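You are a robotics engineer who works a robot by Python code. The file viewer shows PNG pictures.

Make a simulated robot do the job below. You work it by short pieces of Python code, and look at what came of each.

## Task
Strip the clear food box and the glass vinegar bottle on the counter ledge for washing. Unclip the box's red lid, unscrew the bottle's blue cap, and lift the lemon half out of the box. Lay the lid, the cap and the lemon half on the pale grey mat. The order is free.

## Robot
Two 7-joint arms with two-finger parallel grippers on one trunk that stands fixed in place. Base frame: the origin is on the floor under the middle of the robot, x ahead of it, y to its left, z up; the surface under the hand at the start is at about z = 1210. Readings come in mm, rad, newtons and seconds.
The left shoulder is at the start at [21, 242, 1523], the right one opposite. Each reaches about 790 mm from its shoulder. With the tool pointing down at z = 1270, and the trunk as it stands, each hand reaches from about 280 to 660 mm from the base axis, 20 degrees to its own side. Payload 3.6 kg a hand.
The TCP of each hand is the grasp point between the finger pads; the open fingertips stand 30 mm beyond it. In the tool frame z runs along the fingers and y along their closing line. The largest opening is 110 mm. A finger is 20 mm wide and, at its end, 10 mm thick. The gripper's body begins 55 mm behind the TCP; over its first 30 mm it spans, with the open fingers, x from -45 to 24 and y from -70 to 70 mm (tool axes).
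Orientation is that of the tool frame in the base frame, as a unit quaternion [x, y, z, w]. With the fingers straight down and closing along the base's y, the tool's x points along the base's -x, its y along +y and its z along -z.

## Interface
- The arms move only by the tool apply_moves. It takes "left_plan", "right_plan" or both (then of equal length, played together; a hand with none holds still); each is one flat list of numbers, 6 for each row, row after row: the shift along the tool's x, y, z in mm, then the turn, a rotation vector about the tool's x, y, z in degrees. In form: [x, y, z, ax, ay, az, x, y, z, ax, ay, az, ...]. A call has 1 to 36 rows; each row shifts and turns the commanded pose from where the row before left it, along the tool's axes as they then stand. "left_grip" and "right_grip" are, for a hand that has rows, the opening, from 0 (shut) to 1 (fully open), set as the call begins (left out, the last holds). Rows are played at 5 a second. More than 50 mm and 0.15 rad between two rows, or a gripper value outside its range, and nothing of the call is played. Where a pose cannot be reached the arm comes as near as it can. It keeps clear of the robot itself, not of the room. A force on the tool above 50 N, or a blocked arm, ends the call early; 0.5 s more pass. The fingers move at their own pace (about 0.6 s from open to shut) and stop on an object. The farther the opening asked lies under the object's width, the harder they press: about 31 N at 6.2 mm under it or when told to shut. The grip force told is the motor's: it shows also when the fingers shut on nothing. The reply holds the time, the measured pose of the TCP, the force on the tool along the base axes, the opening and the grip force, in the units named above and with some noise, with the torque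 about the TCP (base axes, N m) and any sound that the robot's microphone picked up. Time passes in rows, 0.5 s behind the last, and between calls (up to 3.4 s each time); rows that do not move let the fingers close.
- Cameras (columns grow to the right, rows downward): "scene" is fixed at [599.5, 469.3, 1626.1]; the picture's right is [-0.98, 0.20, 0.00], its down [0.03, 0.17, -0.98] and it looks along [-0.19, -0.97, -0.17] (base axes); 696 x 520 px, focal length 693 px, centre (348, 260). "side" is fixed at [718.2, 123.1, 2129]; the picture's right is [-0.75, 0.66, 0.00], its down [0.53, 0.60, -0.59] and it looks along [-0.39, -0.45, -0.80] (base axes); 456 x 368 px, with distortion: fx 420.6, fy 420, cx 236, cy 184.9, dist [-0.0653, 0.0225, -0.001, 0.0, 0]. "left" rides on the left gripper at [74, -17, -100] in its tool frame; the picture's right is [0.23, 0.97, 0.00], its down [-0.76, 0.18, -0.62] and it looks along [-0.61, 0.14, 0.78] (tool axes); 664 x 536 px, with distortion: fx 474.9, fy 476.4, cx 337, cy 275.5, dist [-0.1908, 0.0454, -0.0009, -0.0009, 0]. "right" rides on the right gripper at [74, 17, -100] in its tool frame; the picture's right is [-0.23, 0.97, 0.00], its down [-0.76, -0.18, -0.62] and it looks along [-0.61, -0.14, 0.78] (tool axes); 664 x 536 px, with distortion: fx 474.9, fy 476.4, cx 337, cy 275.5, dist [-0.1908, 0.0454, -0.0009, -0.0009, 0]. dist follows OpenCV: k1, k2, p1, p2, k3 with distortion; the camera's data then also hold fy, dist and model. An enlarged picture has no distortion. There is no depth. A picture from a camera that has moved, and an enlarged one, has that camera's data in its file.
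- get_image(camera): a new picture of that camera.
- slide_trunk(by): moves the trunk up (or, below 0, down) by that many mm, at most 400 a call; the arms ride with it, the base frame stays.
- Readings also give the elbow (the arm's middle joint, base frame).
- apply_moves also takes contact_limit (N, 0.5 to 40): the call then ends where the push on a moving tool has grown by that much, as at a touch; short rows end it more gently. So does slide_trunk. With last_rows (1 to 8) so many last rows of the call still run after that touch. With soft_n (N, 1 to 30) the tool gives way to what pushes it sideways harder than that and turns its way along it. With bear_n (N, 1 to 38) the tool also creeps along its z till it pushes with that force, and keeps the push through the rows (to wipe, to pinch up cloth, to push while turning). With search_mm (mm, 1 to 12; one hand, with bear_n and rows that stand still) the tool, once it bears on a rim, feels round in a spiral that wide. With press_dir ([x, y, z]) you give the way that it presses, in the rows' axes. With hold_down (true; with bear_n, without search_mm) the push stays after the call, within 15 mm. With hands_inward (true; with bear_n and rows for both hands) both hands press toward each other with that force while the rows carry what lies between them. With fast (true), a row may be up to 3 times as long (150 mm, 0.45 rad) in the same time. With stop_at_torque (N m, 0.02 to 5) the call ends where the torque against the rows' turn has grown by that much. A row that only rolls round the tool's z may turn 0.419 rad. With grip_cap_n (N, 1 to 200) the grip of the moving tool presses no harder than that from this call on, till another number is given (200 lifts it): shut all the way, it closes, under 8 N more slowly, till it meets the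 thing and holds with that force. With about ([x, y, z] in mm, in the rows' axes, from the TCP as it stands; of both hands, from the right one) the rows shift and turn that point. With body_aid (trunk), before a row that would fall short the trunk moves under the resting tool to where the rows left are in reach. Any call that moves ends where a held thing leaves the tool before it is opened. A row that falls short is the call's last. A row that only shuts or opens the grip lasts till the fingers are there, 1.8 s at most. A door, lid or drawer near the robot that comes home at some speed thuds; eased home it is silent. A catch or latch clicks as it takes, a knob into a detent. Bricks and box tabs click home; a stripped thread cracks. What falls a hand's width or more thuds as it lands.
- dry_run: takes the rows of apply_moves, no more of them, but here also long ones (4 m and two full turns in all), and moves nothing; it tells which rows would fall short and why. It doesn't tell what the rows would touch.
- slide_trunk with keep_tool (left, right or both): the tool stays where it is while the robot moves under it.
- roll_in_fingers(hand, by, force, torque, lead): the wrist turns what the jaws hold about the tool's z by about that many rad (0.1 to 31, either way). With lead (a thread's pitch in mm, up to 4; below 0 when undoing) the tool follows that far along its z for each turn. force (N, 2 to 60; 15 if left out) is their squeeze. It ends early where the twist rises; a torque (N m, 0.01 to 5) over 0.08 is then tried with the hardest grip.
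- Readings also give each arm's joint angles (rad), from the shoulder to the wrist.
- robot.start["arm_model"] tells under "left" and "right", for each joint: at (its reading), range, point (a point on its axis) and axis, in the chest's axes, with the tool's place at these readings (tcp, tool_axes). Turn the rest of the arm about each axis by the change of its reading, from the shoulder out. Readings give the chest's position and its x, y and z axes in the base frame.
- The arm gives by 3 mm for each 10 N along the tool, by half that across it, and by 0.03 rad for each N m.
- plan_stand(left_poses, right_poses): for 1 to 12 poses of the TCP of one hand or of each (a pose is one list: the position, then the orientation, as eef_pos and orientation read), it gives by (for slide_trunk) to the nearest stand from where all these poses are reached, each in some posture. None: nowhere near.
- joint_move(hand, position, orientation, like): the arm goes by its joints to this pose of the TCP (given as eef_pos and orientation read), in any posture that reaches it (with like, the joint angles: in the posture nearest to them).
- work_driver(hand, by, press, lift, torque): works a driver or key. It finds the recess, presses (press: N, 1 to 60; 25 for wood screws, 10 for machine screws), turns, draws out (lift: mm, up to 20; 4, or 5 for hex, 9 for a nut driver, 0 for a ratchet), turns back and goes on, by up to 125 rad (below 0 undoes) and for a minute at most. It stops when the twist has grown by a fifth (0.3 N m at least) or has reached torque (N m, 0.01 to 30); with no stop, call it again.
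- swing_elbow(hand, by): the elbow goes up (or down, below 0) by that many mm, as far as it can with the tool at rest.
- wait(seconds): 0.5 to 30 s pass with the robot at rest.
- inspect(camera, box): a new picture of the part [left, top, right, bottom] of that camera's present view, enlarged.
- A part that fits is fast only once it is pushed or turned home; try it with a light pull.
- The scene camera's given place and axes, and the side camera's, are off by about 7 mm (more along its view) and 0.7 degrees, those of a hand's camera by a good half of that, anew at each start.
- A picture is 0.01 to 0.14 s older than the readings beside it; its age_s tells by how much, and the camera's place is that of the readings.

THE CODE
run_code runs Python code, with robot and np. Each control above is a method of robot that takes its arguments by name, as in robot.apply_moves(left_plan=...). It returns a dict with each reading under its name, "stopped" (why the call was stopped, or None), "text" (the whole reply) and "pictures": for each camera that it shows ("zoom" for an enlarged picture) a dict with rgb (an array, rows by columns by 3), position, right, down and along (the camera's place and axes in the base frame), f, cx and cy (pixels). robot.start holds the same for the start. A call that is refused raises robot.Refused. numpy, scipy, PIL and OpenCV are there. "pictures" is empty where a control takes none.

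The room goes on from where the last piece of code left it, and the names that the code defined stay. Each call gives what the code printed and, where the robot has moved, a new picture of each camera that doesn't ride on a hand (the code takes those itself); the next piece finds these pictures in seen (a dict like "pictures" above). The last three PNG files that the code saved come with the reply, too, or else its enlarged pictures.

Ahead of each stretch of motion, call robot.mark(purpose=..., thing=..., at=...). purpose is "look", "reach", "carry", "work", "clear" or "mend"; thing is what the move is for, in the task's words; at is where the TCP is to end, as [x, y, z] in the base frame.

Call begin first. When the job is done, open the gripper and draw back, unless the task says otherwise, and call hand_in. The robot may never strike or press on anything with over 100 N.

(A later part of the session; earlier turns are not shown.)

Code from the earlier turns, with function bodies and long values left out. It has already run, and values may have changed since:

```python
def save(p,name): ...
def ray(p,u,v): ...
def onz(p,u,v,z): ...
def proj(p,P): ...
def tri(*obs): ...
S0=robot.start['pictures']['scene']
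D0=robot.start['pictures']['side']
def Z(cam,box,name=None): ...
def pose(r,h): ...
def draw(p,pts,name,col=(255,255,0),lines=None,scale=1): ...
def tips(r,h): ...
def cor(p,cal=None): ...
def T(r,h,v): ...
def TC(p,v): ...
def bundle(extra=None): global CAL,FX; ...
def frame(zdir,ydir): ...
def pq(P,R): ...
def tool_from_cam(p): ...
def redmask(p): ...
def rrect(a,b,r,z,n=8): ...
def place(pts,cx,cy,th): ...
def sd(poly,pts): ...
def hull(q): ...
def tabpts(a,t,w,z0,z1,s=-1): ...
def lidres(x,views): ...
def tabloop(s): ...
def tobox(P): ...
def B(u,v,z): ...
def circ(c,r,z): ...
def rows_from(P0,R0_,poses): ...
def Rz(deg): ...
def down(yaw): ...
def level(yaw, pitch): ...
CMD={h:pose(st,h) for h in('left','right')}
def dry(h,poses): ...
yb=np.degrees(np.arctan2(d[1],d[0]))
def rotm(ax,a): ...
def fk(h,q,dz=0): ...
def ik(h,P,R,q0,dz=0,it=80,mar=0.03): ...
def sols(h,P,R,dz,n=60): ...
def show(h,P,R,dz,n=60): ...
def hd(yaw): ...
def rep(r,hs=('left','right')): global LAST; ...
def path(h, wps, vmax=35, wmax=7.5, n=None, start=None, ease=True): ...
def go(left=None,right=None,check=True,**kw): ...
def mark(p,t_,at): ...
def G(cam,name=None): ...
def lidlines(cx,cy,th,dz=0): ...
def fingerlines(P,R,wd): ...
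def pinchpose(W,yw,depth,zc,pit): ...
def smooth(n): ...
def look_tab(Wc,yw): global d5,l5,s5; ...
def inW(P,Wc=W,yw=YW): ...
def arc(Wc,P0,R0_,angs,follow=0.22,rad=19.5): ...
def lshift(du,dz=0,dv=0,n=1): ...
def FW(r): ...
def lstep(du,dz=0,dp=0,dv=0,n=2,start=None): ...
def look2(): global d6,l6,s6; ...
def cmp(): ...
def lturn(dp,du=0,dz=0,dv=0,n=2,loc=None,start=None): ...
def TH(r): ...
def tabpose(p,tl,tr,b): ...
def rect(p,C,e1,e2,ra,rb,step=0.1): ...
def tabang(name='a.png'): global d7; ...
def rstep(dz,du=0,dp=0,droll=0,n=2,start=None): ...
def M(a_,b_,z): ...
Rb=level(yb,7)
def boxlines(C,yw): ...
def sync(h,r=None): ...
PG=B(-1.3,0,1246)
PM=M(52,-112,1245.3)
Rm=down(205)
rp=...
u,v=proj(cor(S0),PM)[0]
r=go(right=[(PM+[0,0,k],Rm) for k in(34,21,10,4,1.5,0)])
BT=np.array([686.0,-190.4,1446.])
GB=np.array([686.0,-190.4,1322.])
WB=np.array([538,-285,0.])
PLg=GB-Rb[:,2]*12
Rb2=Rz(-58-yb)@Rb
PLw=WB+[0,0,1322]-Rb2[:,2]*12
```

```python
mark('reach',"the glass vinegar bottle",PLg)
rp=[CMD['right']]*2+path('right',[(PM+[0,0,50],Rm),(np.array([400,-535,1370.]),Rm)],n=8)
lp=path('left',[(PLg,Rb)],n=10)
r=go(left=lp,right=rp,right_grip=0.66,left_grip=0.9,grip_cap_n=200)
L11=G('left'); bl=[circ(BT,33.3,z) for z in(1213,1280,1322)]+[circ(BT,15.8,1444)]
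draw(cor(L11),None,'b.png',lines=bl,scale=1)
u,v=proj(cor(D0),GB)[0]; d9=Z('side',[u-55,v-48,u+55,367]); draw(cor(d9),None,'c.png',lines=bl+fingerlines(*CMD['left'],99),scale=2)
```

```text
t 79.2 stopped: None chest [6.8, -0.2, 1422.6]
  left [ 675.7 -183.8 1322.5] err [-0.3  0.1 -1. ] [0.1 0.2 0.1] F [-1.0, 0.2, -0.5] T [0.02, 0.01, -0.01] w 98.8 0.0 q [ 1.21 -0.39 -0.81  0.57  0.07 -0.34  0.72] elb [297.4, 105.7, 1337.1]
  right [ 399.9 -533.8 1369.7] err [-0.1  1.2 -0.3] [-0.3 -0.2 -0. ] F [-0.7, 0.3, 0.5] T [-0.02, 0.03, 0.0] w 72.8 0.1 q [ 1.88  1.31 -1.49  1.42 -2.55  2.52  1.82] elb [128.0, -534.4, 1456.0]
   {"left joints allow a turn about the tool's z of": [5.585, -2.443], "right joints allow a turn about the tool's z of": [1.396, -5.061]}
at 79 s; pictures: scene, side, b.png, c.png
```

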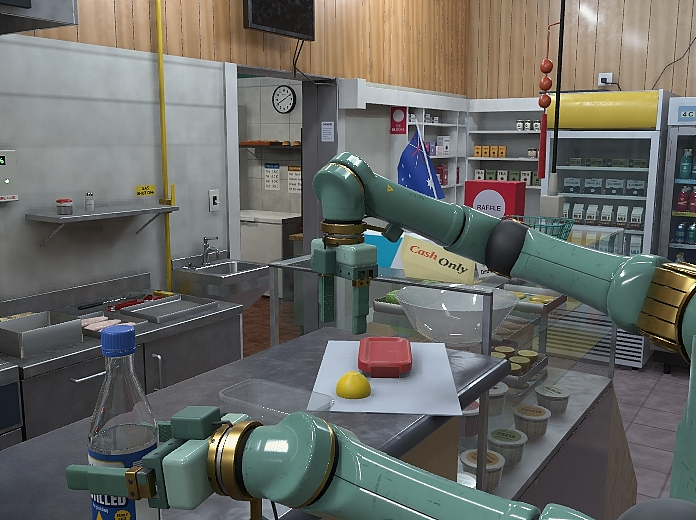

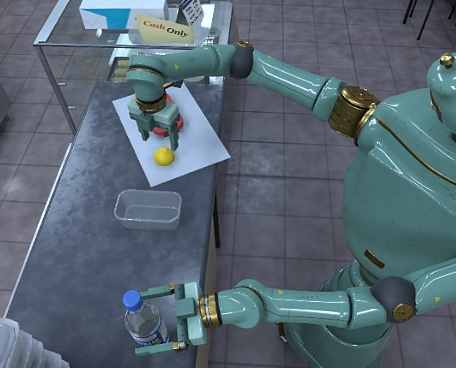

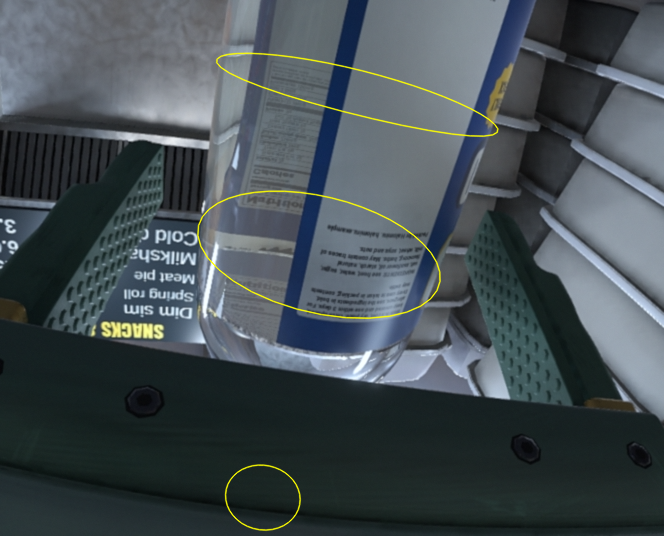

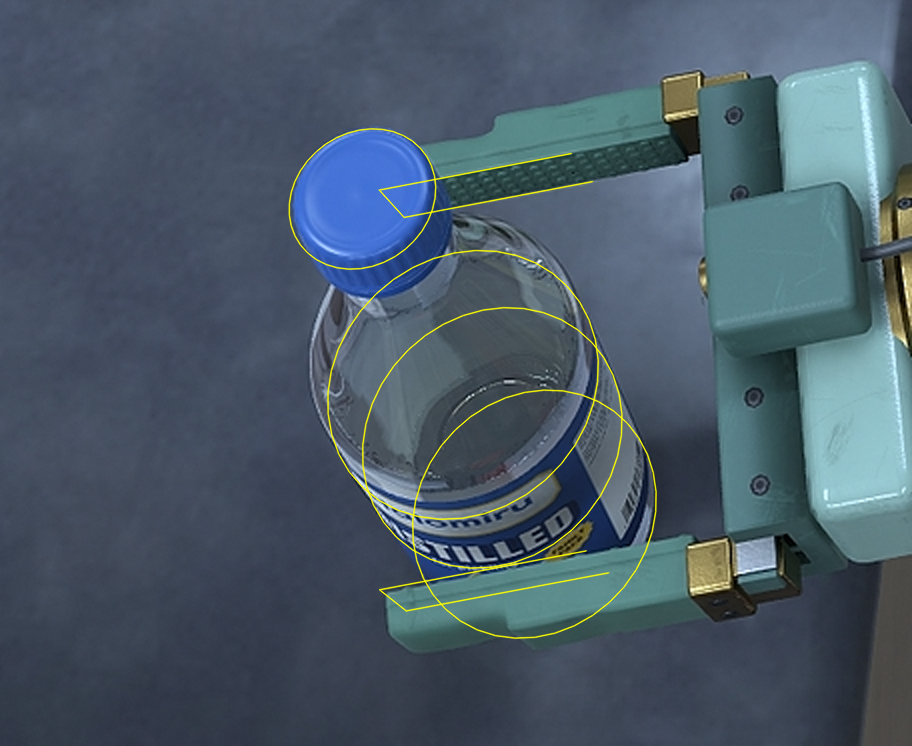

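```python
r=go(left=[CMD['left']],left_grip=0.0,grip_cap_n=40,check=False)
assert 62<r['left_width']<70
mark('carry',"the glass vinegar bottle, within reach of the right hand",PLw)
n=16
lp=[(PLg+[0,0,4],Rb),(PLg+[0,0,10],Rb)]
for s_ in smooth(n-5): lp.append((PLg+(PLw-PLg)*s_+[0,0,12 if s_<.9 else 9],Rz((-58-yb)*s_)@Rb))
lp+=[(PLw+[0,0,k],Rb2) for k in(5,2,0)]
rp=path('right',[(np.array([455,-425,1490.]),Rm),(WB+[0,0,1503],Rm)],n=n)
print([(round(np.linalg.norm((a_[0]+a_[1][:,2]*12-b_[0])[:2])),round(b_[0][2])) for a_,b_ in zip(lp,rp)])
r=go(left=lp,right=rp,right_grip=0.55)
s10=Z('scene',[200,240,380,400],'a.png'); R12=G('right'); 
bl=[circ(WB,33.3,z) for z in(1213,1322)]+[circ(WB,15.8,1444),circ(WB,15.8,1427)]
draw(cor(R12),None,'b.png',lines=bl,scale=2); draw(cor(s10),None,'a.png',lines=bl+fingerlines(*CMD['right'],60),scale=2); print(tool_from_cam(R12)[0])
```

```text
t 80.5 stopped: None chest [6.7, -0.3, 1422.6]
  left [ 675.6 -184.2 1323. ] err [-0.4 -0.3 -0.5] [0.2 0.3 0.1] F [-1.9, 1.3, 1.1] T [0.07, 0.11, -0.01] w 64.4 30.8 q [ 1.21 -0.39 -0.81  0.57  0.08 -0.35  0.72] elb [294.7, 106.6, 1337.7]
  right [ 399.5 -534.3 1370. ] err [-0.5  0.7  0. ] [-0.2 -0.2 -0. ] F [0.0, 0.9, -0.6] T [-0.02, 0.01, -0.01] w 72.8 0.0 q [ 1.88  1.31 -1.49  1.42 -2.55  2.52  1.82] elb [127.3, -539.4, 1454.8]
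   {"left joints allow a turn about the tool's z of": [5.585, -2.443]}
[(443, 1378), (433, 1396), (412, 1418), (383, 1439), (348, 1457), (312, 1472), (276, 1483), (239, 1489), (201, 1493), (162, 1496), (122, 1498), (85, 1500), (54, 1502), (29, 1503), (9, 1503), (0, 1503)]
t 84.8 stopped: None chest [7.7, -1.6, 1423.0]
  left [ 532.5 -274.7 1324.9] err [0.8 0.2 1.4] [0.3 0.3 0.1] F [0.3, -0.4, -7.5] T [0.1, 0.08, -0.02] w 64.4 31.2 q [ 1.13 -0.26 -1.13  1.09  0.62 -0.44  0.5 ] elb [297.2, 137.4, 1302.3]
  right [ 537.1 -286.7 1500.5] err [-0.9 -1.7 -2.5] [-0.2 -0.2 -0. ] F [0.5, -0.3, -0.3] T [0.0, -0.01, 0.02] w 60.6 0.1 q [ 2.17  0.44 -1.84  0.78 -2.19  2.51  2.06] elb [276.8, -349.6, 1579.3]
   {"left joints allow a turn about the tool's z of": [6.109, -0.873], "right joints allow a turn about the tool's z of": [1.222, -5.061]}
[ 536.128 -286.085 1500.755]
at 85 s; pictures: scene, side, b.png, a.png
```

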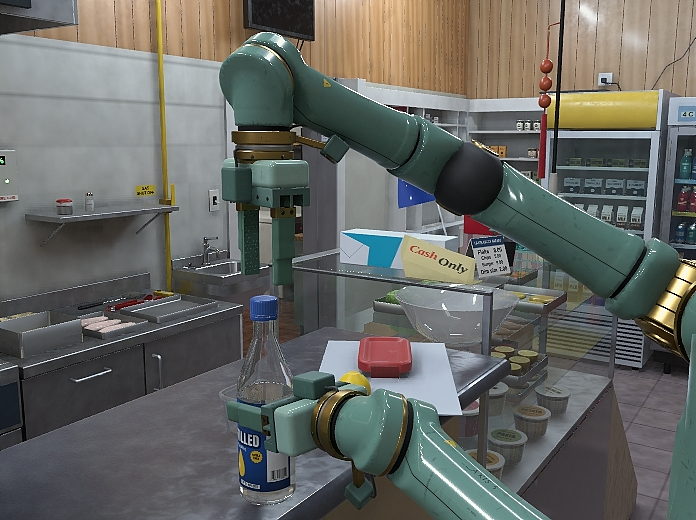

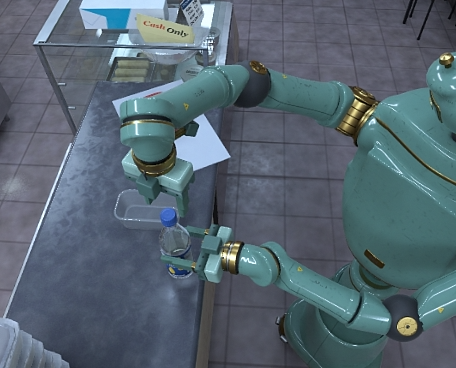

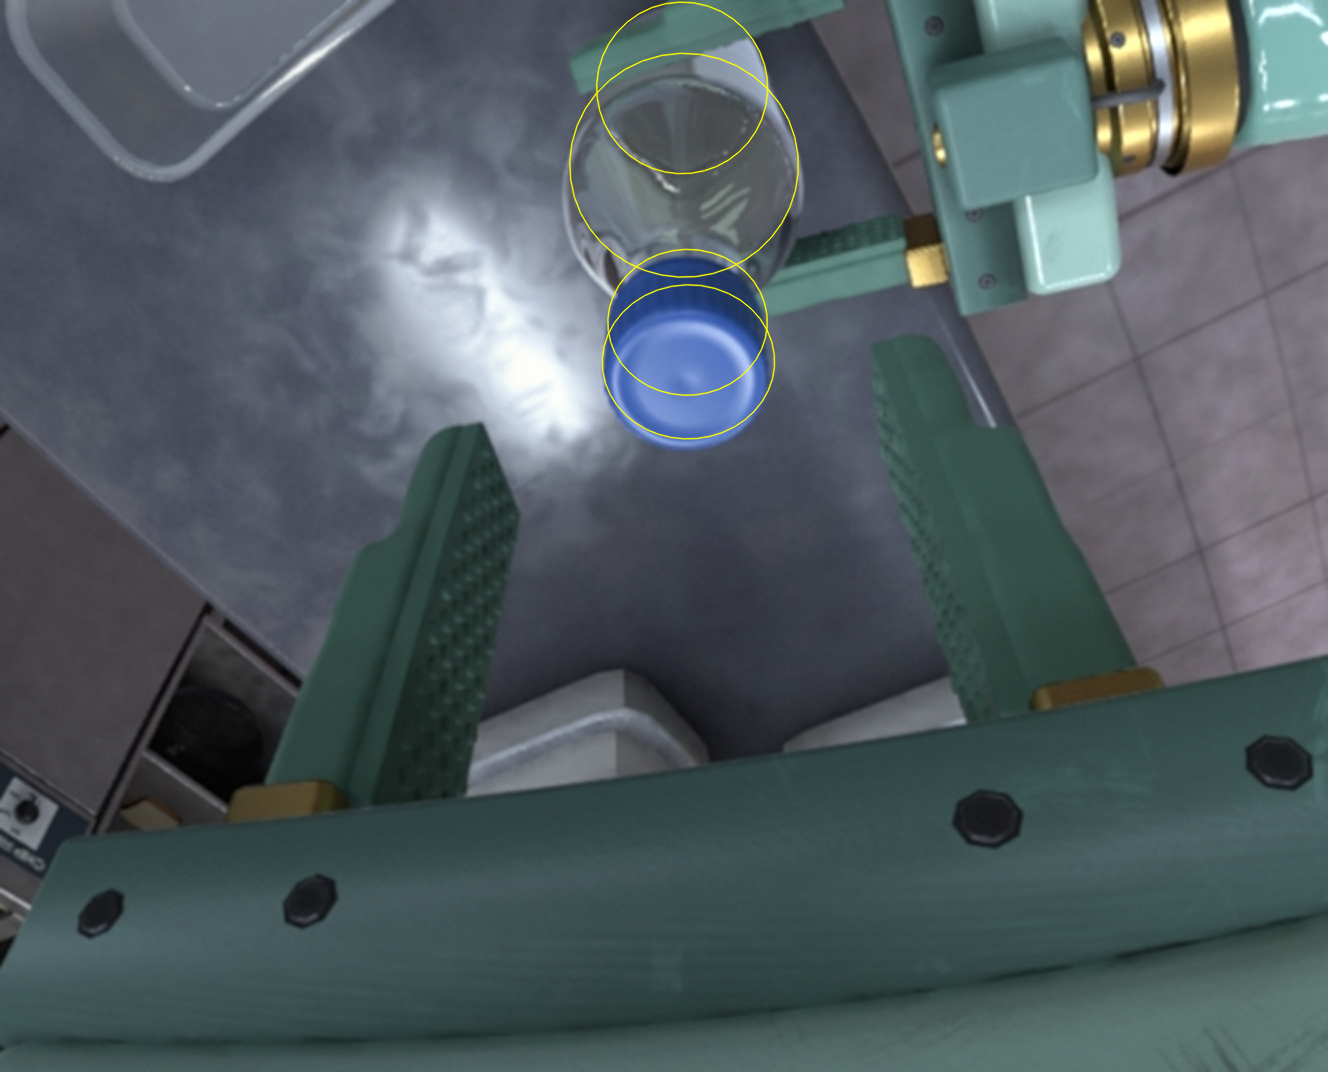

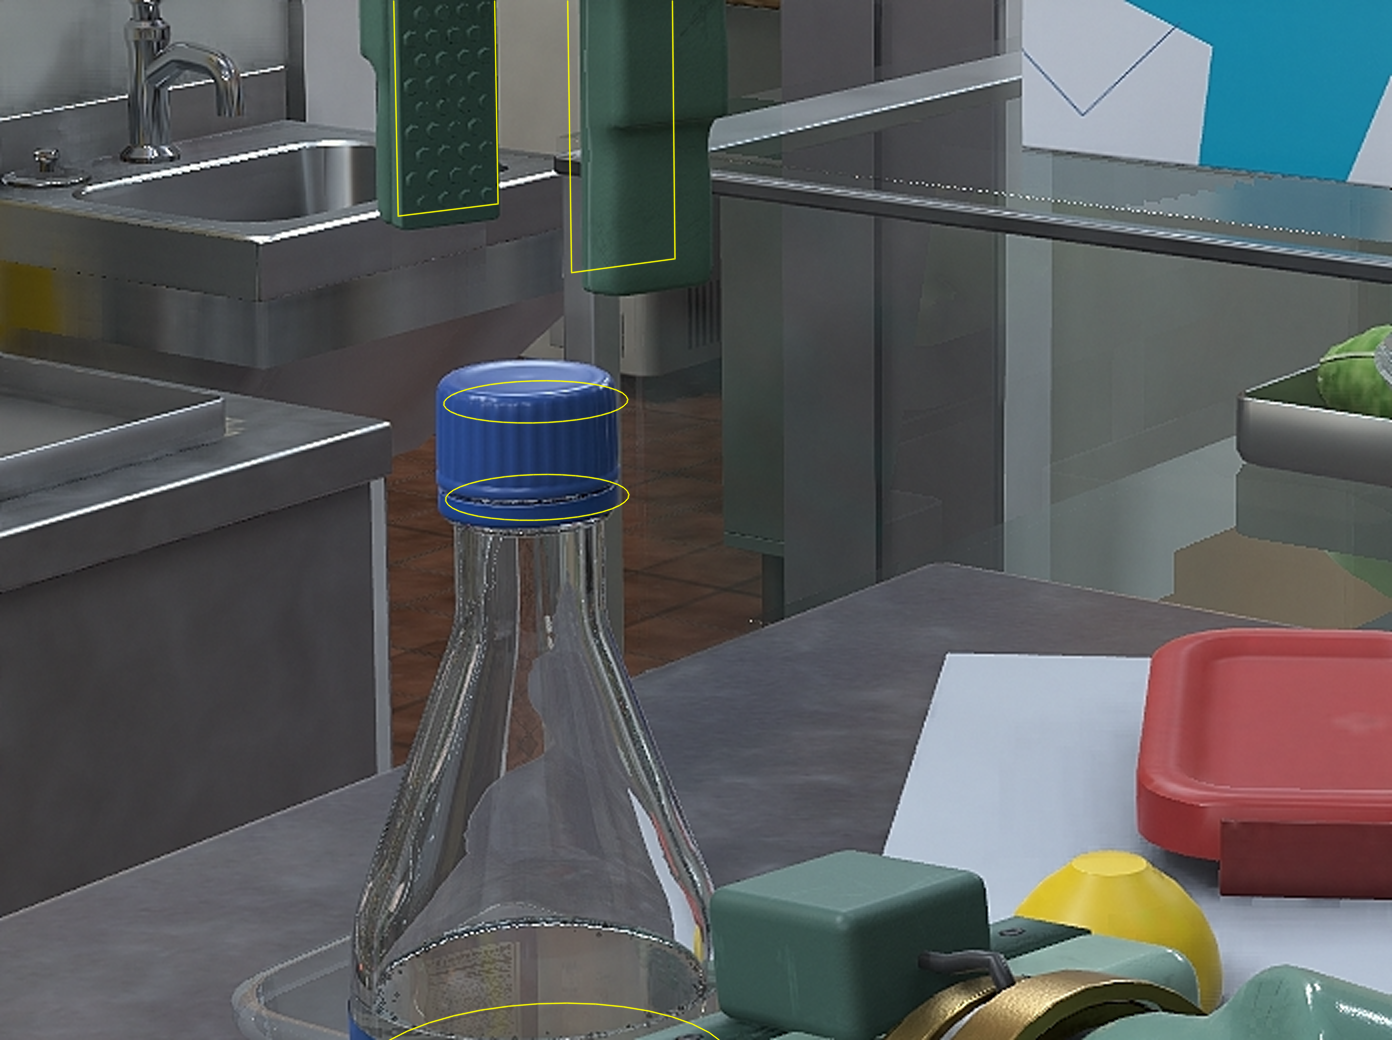

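```python
X,e=tri((cor(s10),527/2,378/2),(cor(R12),686/2,380/2)); print(X,e)
Pr,Rr=CMD['right']; Pl_,Rl_=CMD['left']
CMD['right']=(np.array([537.4,-286.2,1500.5]),Rr)
PC=np.array([539.3,-284.8,1460.])
mark('reach',"the bottle's blue cap",PC)
r=go(left=[(Pl_-[0,0,k],Rl_) for k in(1.5,3,4,4,4)],right=path('right',[(PC,Rr)],n=5),right_grip=0.42)
s10=Z('scene',[215,255,315,345]); R12=G('right'); 
bl=[circ(PC,15.8,1444),circ(PC,15.8,1427)]
draw(cor(R12),None,'b.png',lines=bl,scale=2); draw(cor(s10),None,'a.png',lines=bl+fingerlines(*CMD['right'],46),scale=1); print(tool_from_cam(R12)[0])
u,v=proj(cor(D0),PC)[0]; d9=Z('side',[u-40,v-30,u+40,v+40]); draw(cor(d9),None,'c.png',lines=bl+fingerlines(*CMD['right'],46),scale=2)
```

```text
[ 539.206 -285.208 1447.984] [0.2, 0.2]
t 86.3 stopped: None chest [7.0, -1.0, 1423.5]
  left [ 532.4 -275.2 1323.4] err [ 0.7 -0.3  3.9] [0.3 0.1 0.2] F [2.3, 0.8, 2.2] T [0.14, -0.11, -0.03] w 64.4 30.4 q [ 1.12 -0.26 -1.13  1.08  0.6  -0.44  0.5 ] elb [293.7, 138.2, 1299.0]
  right [ 538.5 -283.5 1460.1] err [-0.8  1.3  0.1] [-0.2 -0.2 -0. ] F [-0.3, 0.1, -0.3] T [-0.03, 0.01, -0.03] w 46.4 0.1 q [ 2.08  0.52 -1.74  0.95 -2.19  2.41  2.22] elb [278.4, -373.4, 1554.2]
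   {"left joints allow a turn about the tool's z of": [6.109, -0.873], "right joints allow a turn about the tool's z of": [1.047, -5.236]}
[ 537.34  -281.812 1461.155]
at 86 s; pictures: scene, side, b.png, a.png, c.png
```

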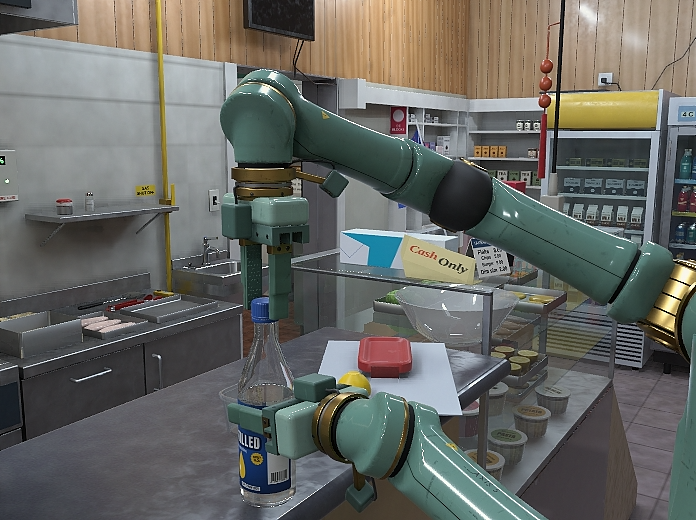

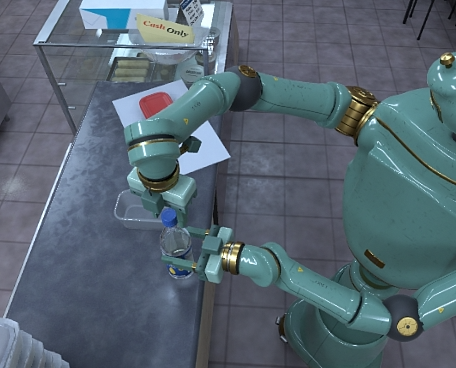

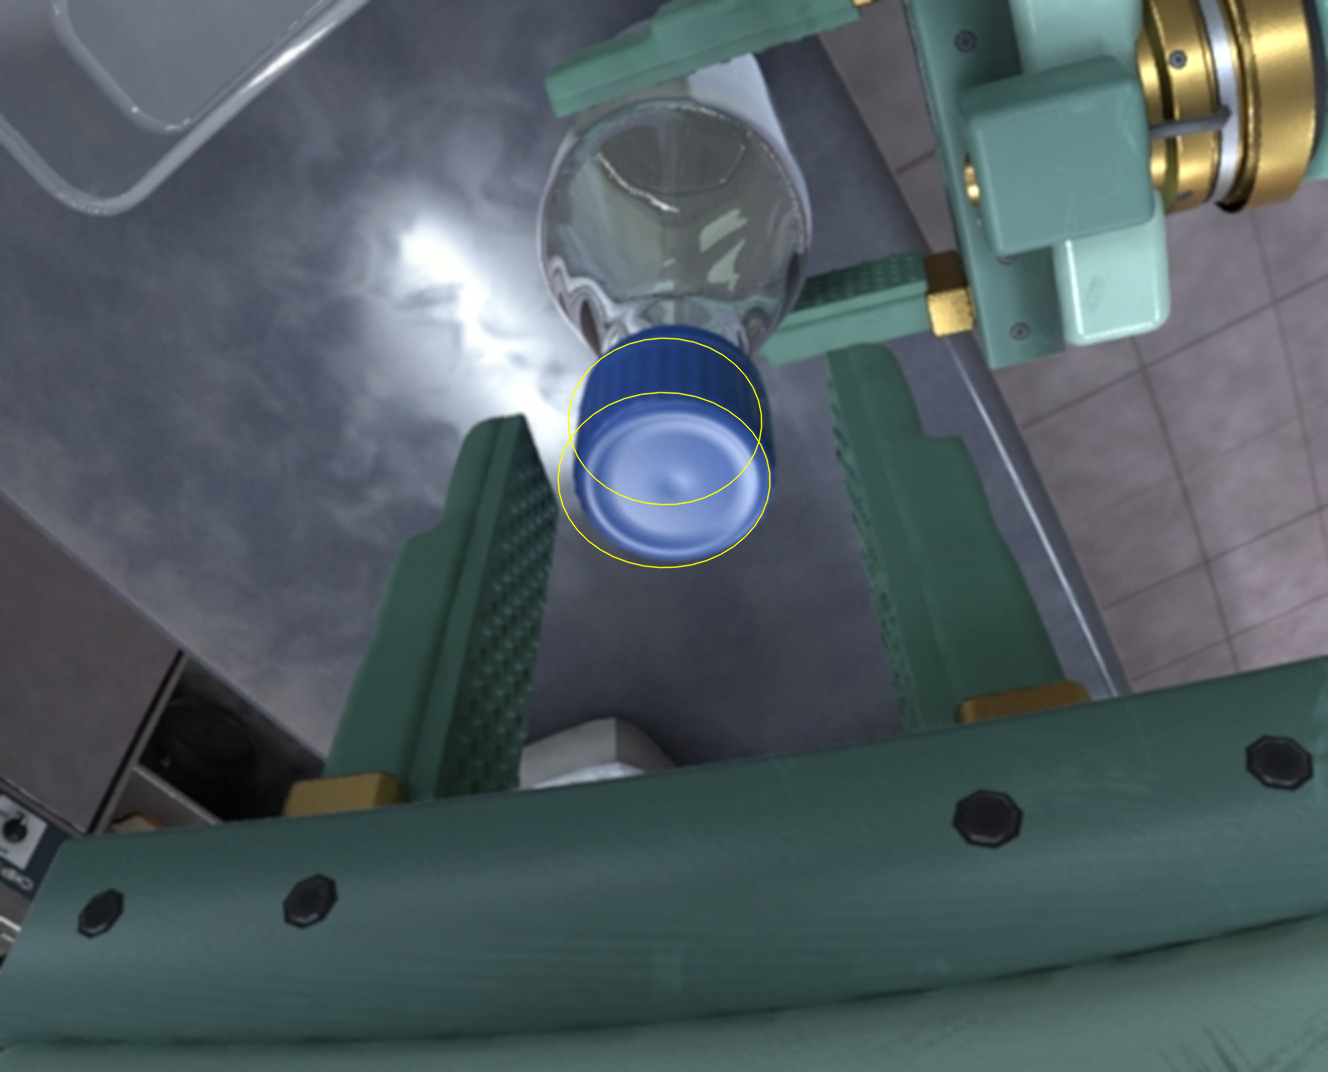

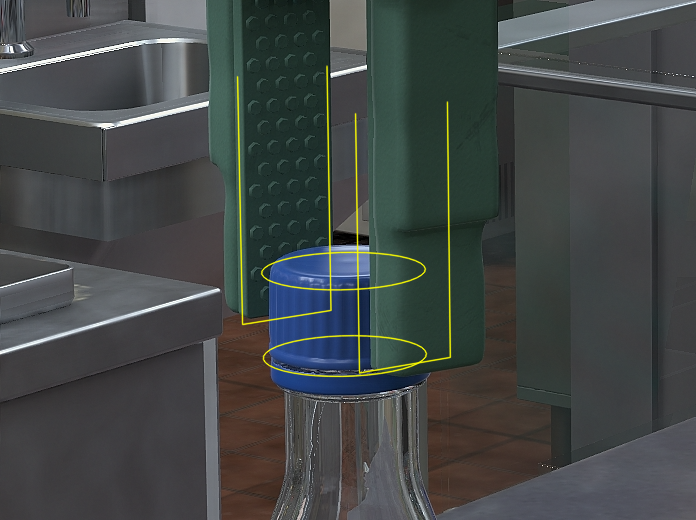

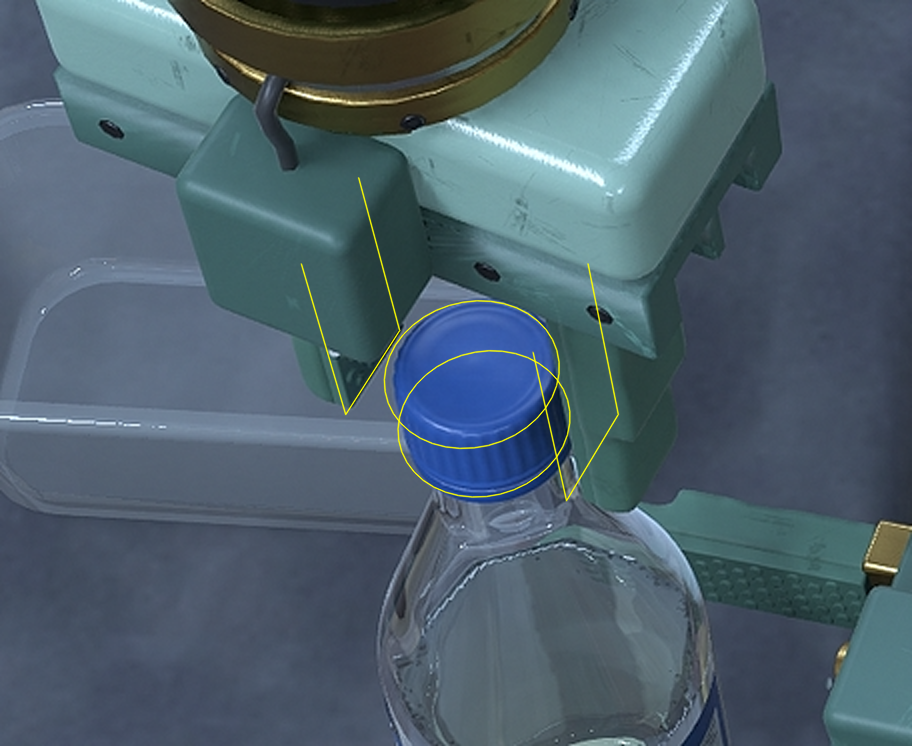

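```python
P,R,_=tool_from_cam(R12); o,dd=ray(cor(R12),675/2,484/2); o=R.T@(o-P); dd=R.T@dd; ct=o+dd*(15.5-o[2])/dd[2]; print('cap in tool',ct)
Pr,Rr=CMD['right']
mark('work',"unscrew the bottle's blue cap",Pr+[0,0,6])
r=go(right=[(Pr+Rr@np.array([ct[0],ct[1],1.8]),Rr)],right_grip=0.0,grip_cap_n=40,check=False)
assert 28<r['right_width']<34
r=robot.roll_in_fingers(hand='right',by=-12.5,force=31,torque=1.2,lead=-3)
rep(r); print(r['text']); sync('right')
s10=Z('scene',[215,245,315,335],'a.png'); R12=G('right','b.png')
```

```text
cap in tool [ 0.477 -1.529 15.5  ]
t 87.0 stopped: None chest [7.0, -0.9, 1423.5]
  left [ 532.3 -275.2 1323.5] err [ 0.6 -0.3  4. ] [ 0.3 -0.   0.1] F [2.0, -0.3, 3.2] T [0.15, -0.14, -0.04] w 64.4 31.1 q [ 1.12 -0.26 -1.13  1.08  0.6  -0.44  0.5 ] elb [293.7, 138.2, 1299.0]
  right [ 538.9 -285.  1460.1] err [-0.6  1.4  1.9] [-0.2 -0.3 -0. ] F [1.0, 0.6, 4.1] T [0.01, 0.02, -0.02] w 30.7 31.0 q [ 2.08  0.52 -1.74  0.95 -2.19  2.41  2.22] elb [279.3, -372.7, 1555.7]
   {"right joints allow a turn about the tool's z of": [1.047, -5.236]}
t 94.8 stopped: it has come off its thread and is still held chest [6.9, -1.2, 1423.5]
  left [ 532.3 -275.1 1323.4] err [ 0.6 -0.2  3.9] [0.1 0.1 0. ] F [0.6, -0.5, 2.5] T [0.1, -0.1, 0.01] w 64.4 31.0 q [ 1.12 -0.26 -1.13  1.09  0.6  -0.44  0.5 ] elb [293.7, 138.2, 1299.0]
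  right [ 539.  -284.3 1468. ] err [-0.5  2.1  9.8] [ -0.2  -0.3 -80. ] F [0.3, -0.2, 1.1] T [-0.03, -0.02, 0.01] w 30.7 31.0 q [ 2.25  0.45 -2.14  0.91 -1.74  2.18 -2.6 ] elb [267.2, -355.8, 1590.1]
   {'fingers rolled': -4.887, 'strokes': 2}
t: 94.8
left_eef_pos: [532.3, -275.1, 1323.4]
left_orientation: [0.363, 0.656, -0.321, 0.579]
left_force: [0.6, -0.5, 2.5]
left_wrist_torque: [0.1, -0.1, 0.01]
left_width: 64.4
left_gripper_force: 31.0
left_joint angles: [1.117, -0.255, -1.127, 1.086, 0.604, -0.44, 0.497]
left_elbow: [293.7, 138.2, 1299.0]
right_eef_pos: [539.0, -284.3, 1468.0]
right_orientation: [0.462, 0.887, -0.002, 0.002]
right_force: [0.3, -0.2, 1.1]
right_wrist_torque: [-0.03, -0.02, 0.01]
right_width: 30.7
right_gripper_force: 31.0
right_joint angles: [2.25, 0.45, -2.138, 0.913, -1.738, 2.182, -2.599]
right_elbow: [267.2, -355.8, 1590.1]
trunk travel left (down, up): [-537.0, 227.0]
chest position: [6.9, -1.2, 1423.5]
chest axes: [[0.9998, 0.0, -0.0181], [0.0, 1.0, 0.0001], [0.0181, -0.0001, 0.9998]]
fingers rolled: -4.887
strokes: 2
stopped: it has come off its thread and is still held
at 95 s; pictures: scene, side, a.png, b.png
```

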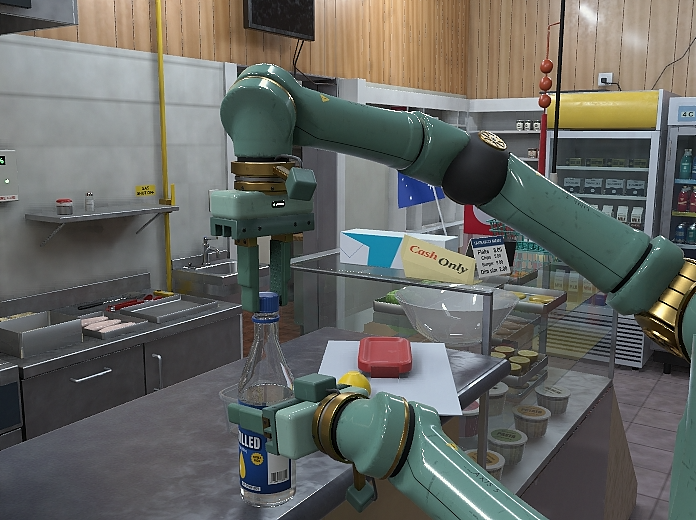

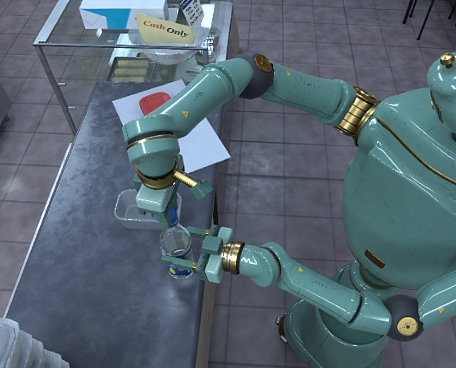

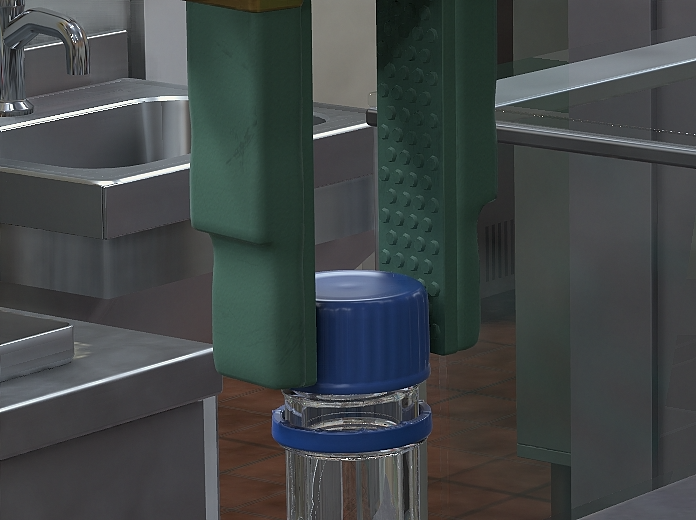

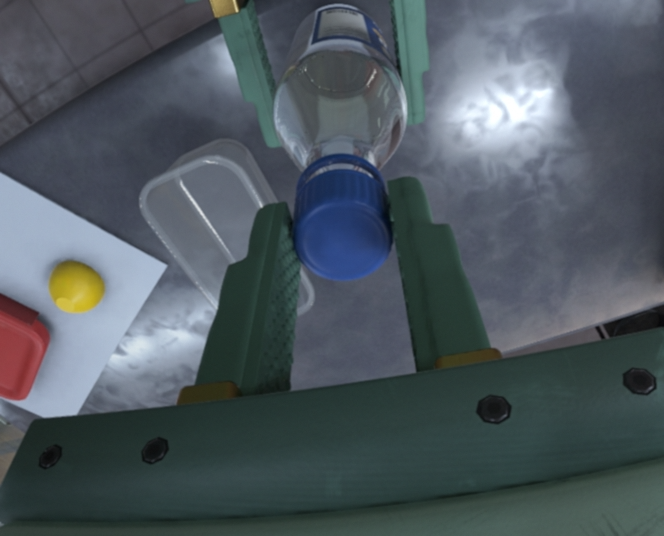

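```python
Pr,Rr=CMD['right']; Pl_,Rl_=CMD['left']
PK=M(-28,-112,1245.5); Rk=down(410)
mark('carry',"the bottle's blue cap, onto the pale grey mat",PK)
r=go(right=[(Pr+[0,0,k],Rr) for k in(5,12,20,28)],contact_limit=6)
assert not r['stopped'] and 28<r['right_width']<34
Pr,Rr=CMD['right']; n=22
rp=path('right',[(Pr+[-30,-50,3],down(475)),(np.array([400,-450,1430.]),down(440)),(PK+[12,15,55],down(413)),(PK+[0,0,9],Rk)],n=n)
lp=[(Pl_,Rl_)]*3+[(PLw+[0,0,2],Rb2),(PLw+[0,0,8],Rb2)]
for s_ in smooth(n-6): lp.append((PLw+(PLg-PLw)*s_+[0,0,11 if s_<.95 else 8],Rz((-58-yb)*(1-s_))@Rb))
lp+=[(PLg+[0,0,4],Rb)]
print([p.round().tolist() for p,_ in rp])
r=go(left=lp,right=rp)
u,v=proj(cor(S0),PK)[0]; s11=Z('scene',[u-60,v-50,u+60,v+40]); draw(cor(s11),None,'a.png',lines=[circ(PK,15.8,1212)])
u,v=proj(cor(D0),GB)[0]; d9=Z('side',[u-55,v-48,u+55,367]); draw(cor(d9),None,'c.png',lines=[circ(BT,33.3,z) for z in(1213,1322)]+[circ(BT,15.8,1425)],scale=2)
```

```text
t 96.3 stopped: None chest [6.8, -1.0, 1423.5]
  left [ 532.3 -275.1 1323.4] err [ 0.6 -0.2  3.9] [0.1 0.1 0.1] F [1.0, -1.0, 2.8] T [0.11, -0.11, 0.01] w 64.4 30.9 q [ 1.12 -0.26 -1.13  1.08  0.6  -0.44  0.5 ] elb [293.7, 138.2, 1299.0]
  right [ 540.1 -282.5 1496. ] err [1.1 1.8 0. ] [-0.1 -0.1  0. ] F [0.0, -0.2, 1.0] T [0.02, -0.02, 0.0] w 30.7 30.9 q [ 2.28  0.38 -2.19  0.78 -1.74  2.28 -2.73] elb [269.2, -335.4, 1599.2]
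   {"right joints allow a turn about the tool's z of": [6.109, -0.175]}
[[535.0, -292.0, 1497.0], [526.0, -307.0, 1498.0], [514.0, -327.0, 1499.0], [501.0, -345.0, 1498.0], [487.0, -362.0, 1494.0], [472.0, -378.0, 1487.0], [457.0, -394.0, 1477.0], [441.0, -409.0, 1466.0], [426.0, -424.0, 1453.0], [412.0, -438.0, 1441.0], [398.0, -452.0, 1429.0], [385.0, -466.0, 1416.0], [372.0, -479.0, 1402.0], [359.0, -493.0, 1387.0], [346.0, -506.0, 1371.0], [335.0, -518.0, 1354.0], [324.0, -530.0, 1337.0], [314.0, -540.0, 1318.0], [307.0, -549.0, 1300.0], [300.0, -557.0, 1279.0], [296.0, -562.0, 1262.0], [295.0, -564.0, 1254.0]]
t 101.8 stopped: None chest [8.0, -1.3, 1423.0]
  left [ 675.5 -184.6 1327.9] err [-0.5 -0.7  0.4] [0.1 0.4 0.2] F [-0.2, -0.4, -7.3] T [0.04, 0.11, -0.02] w 64.4 30.9 q [ 1.21 -0.39 -0.79  0.58  0.08 -0.36  0.7 ] elb [293.4, 103.3, 1338.1]
  right [ 295.1 -562.3 1254.1] err [ 0.2  1.7 -0.4] [ 0.1  0.2 -0.2] F [-0.6, -0.5, -0.4] T [-0.03, 0.0, 0.03] w 30.7 31.0 q [ 2.23  1.75 -2.04  1.8  -2.41  2.19 -1.57] elb [8.4, -551.8, 1394.8]
   {"left joints allow a turn about the tool's z of": [5.585, -2.443], "right joints allow a turn about the tool's z of": [4.887, -1.396]}
at 102 s; pictures: scene, side, a.png, c.png
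```

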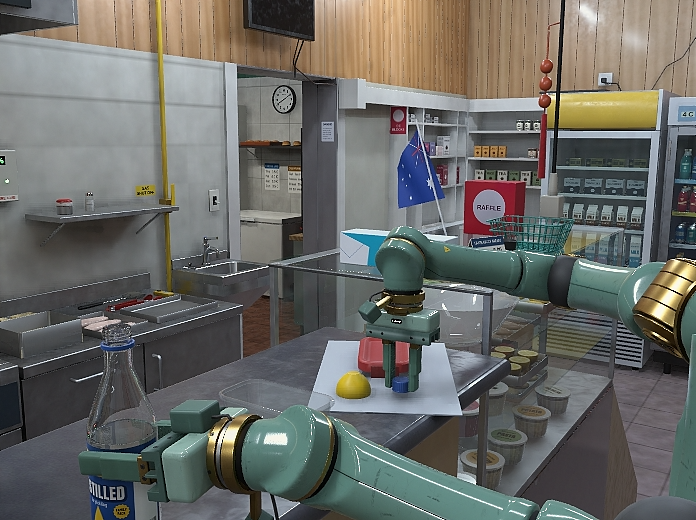

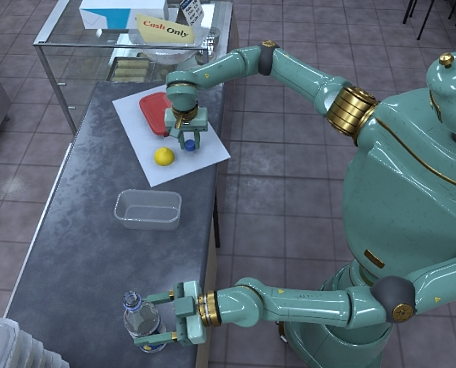

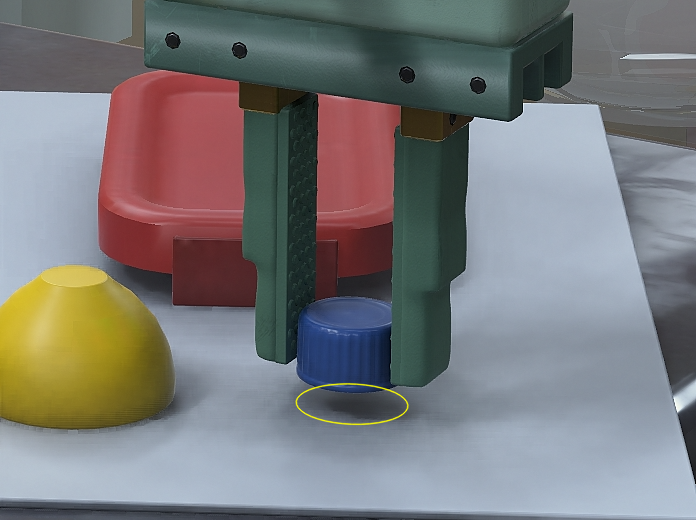

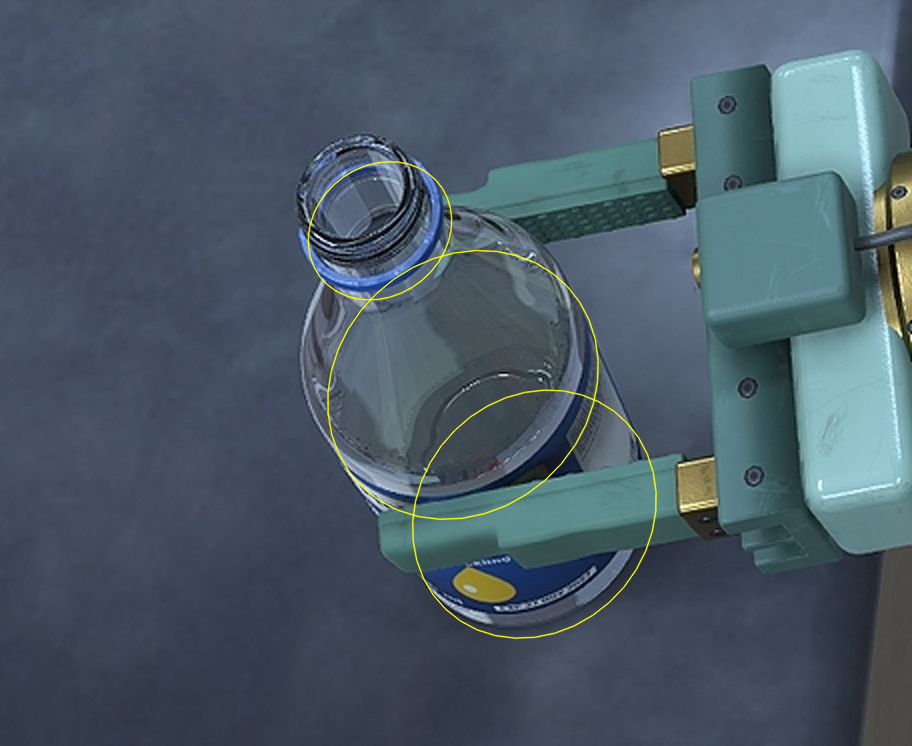

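```python
Pr,Rr=CMD['right']; Pl_,Rl_=CMD['left']
r=go(left=[(Pl_-[0,0,k],Rl_) for k in(2,4,5.2,6)],right=[(Pr-[0,0,k],Rr) for k in(4,7,8.6,9.4)])
```

```text
t 103.0 stopped: None chest [7.7, -1.1, 1423.1]
  left [ 675.3 -183.2 1323.6] err [-0.7  0.7  2.1] [0.  0.3 0.2] F [-1.0, -0.4, -7.0] T [0.0, 0.09, -0.02] w 64.4 30.8 q [ 1.2  -0.39 -0.78  0.58  0.06 -0.35  0.71] elb [293.3, 103.2, 1336.6]
  right [ 295.9 -563.4 1245.5] err [1.  0.6 0.4] [ 0.2  0.2 -0.3] F [-0.7, -0.8, 3.7] T [-0.01, -0.04, 0.0] w 30.7 31.2 q [ 2.22  1.76 -2.06  1.8  -2.39  2.15 -1.55] elb [7.0, -554.6, 1393.9]
   {"left joints allow a turn about the tool's z of": [5.585, -2.443], "right joints allow a turn about the tool's z of": [4.887, -1.396]}
at 103 s; pictures: scene, side
```

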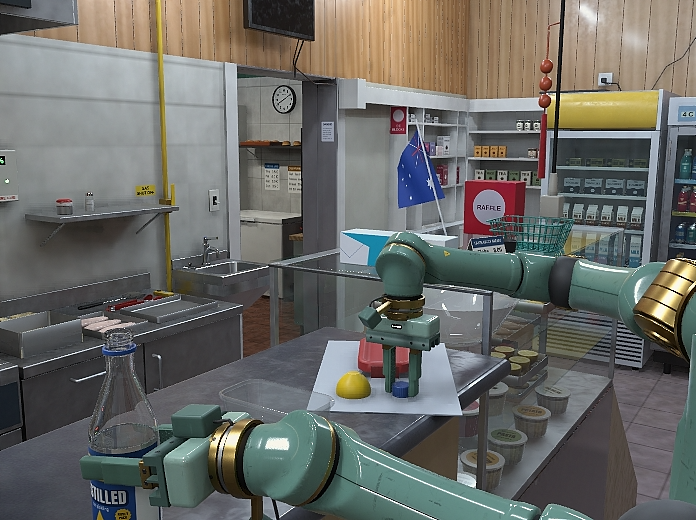

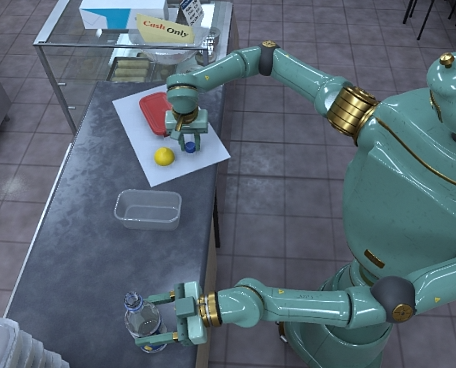

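```python
Pr,Rr=CMD['right']; Pl_,Rl_=CMD['left']
mark('carry',"the glass vinegar bottle, back to its place",Pl_-[0,0,2])
r=go(left=[(Pl_-[0,0,k],Rl_) for k in(1,2)])
if r['left_force'][2]>-4:
    Pl_,Rl_=CMD['left']
    PE=Pr+[-15,40,130]; PLe=Pl_-Rl_[:,2]*125
    mark('clear',"the bottle's blue cap and the glass vinegar bottle",PE)
    r=go(left=[(Pl_,Rl_)]*3+path('left',[(PLe,Rl_)],n=8),right=[(Pr,Rr)]*3+path('right',[(Pr+[0,0,50],Rr),(PE,Rr)],n=8),left_grip=1.0,right_grip=0.48,grip_cap_n=200)
    Z('scene',[290,320,480,440],'a.png'); Z('side',[85,70,245,240],'b.png')
    s12=Z('scene',[20,310,240,520]); draw(cor(s12),None,'c.png',lines=[circ(BT,33.3,1338),circ(BT,15.8,1425)])
```

```text
t 103.6 stopped: None chest [7.4, -1.3, 1423.7]
  left [ 676.1 -184.1 1321.6] err [ 0.1 -0.2  2.1] [-0.   0.1  0.2] F [1.1, -0.6, -2.0] T [0.03, 0.03, 0.04] w 64.4 31.2 q [ 1.2  -0.39 -0.78  0.58  0.06 -0.35  0.71] elb [293.3, 103.2, 1336.6]
  right [ 295.8 -563.4 1245.5] err [0.9 0.6 0.4] [ 0.2  0.2 -0.2] F [-0.1, 0.7, 0.0] T [-0.03, 0.04, 0.03] w 30.7 31.0 q [ 2.22  1.76 -2.06  1.8  -2.39  2.15 -1.55] elb [7.0, -554.6, 1393.9]
   {"left joints allow a turn about the tool's z of": [5.585, -2.443]}
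t 108.2 stopped: None chest [6.4, -0.4, 1423.0]
  left [ 571.3 -115.5 1335.5] err [-0.8  0.7  0.8] [0.1 0.1 0.2] F [0.3, -0.4, -0.6] T [0.01, 0.02, -0.04] w 110.1 0.1 q [ 0.81 -0.09 -0.78  1.56  0.23 -0.94  0.74] elb [259.9, 191.0, 1222.0]
  right [ 280.  -522.1 1375.9] err [0.1 1.9 0.8] [ 0.3  0.1 -0.2] F [-0.3, -0.7, -0.1] T [0.0, 0.04, 0.0] w 52.6 0.1 q [ 2.05  1.66 -1.52  1.87 -2.75  2.87 -1.93] elb [27.6, -558.2, 1427.4]
   {"left joints allow a turn about the tool's z of": [5.934, -0.524], "right joints allow a turn about the tool's z of": [4.887, -1.222]}
at 108 s; pictures: scene, side, a.png, b.png, c.png
```

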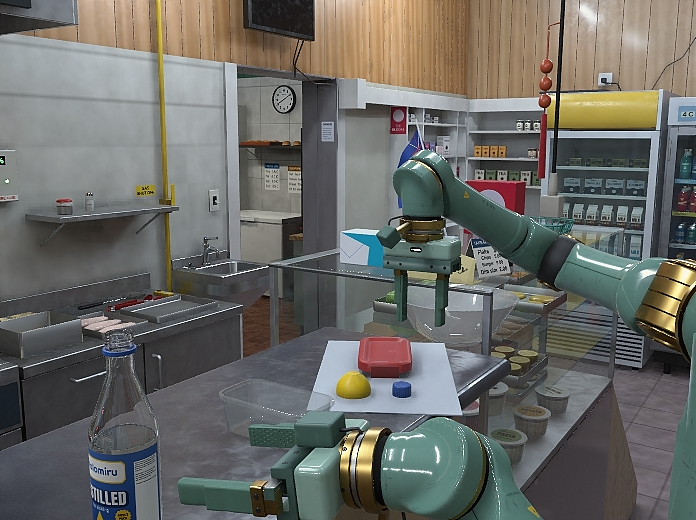

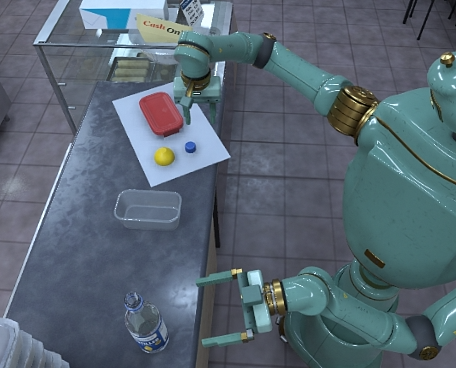

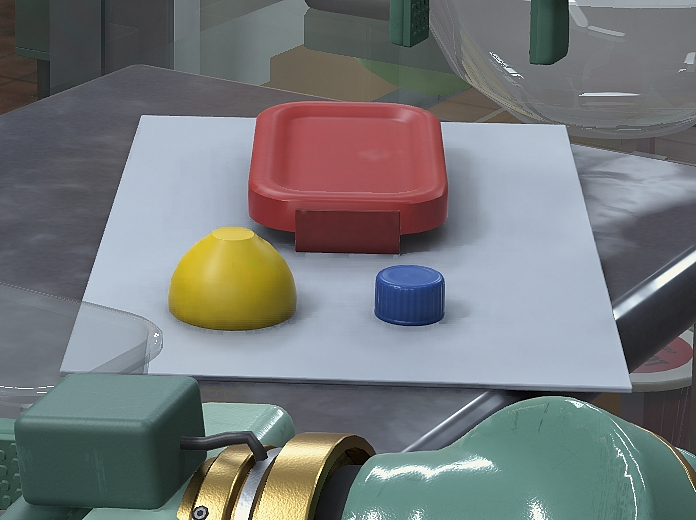

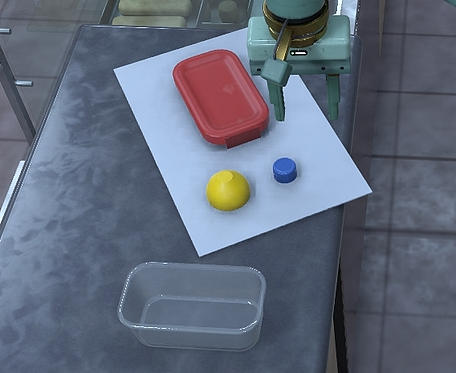

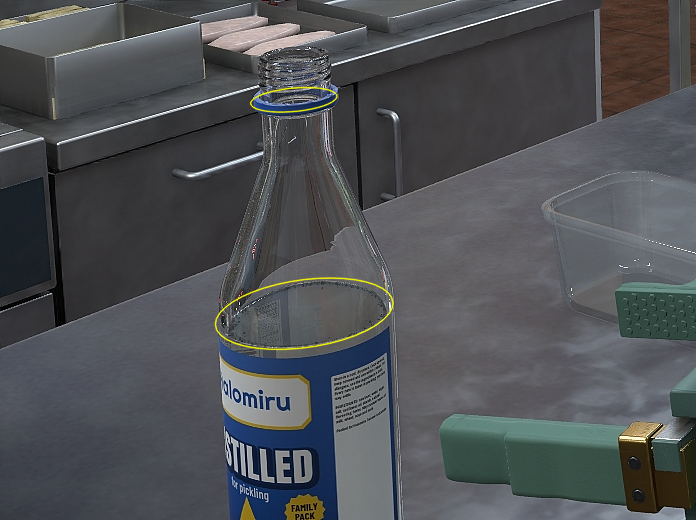

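Request:
hand_in()

```text
Handed in.
```

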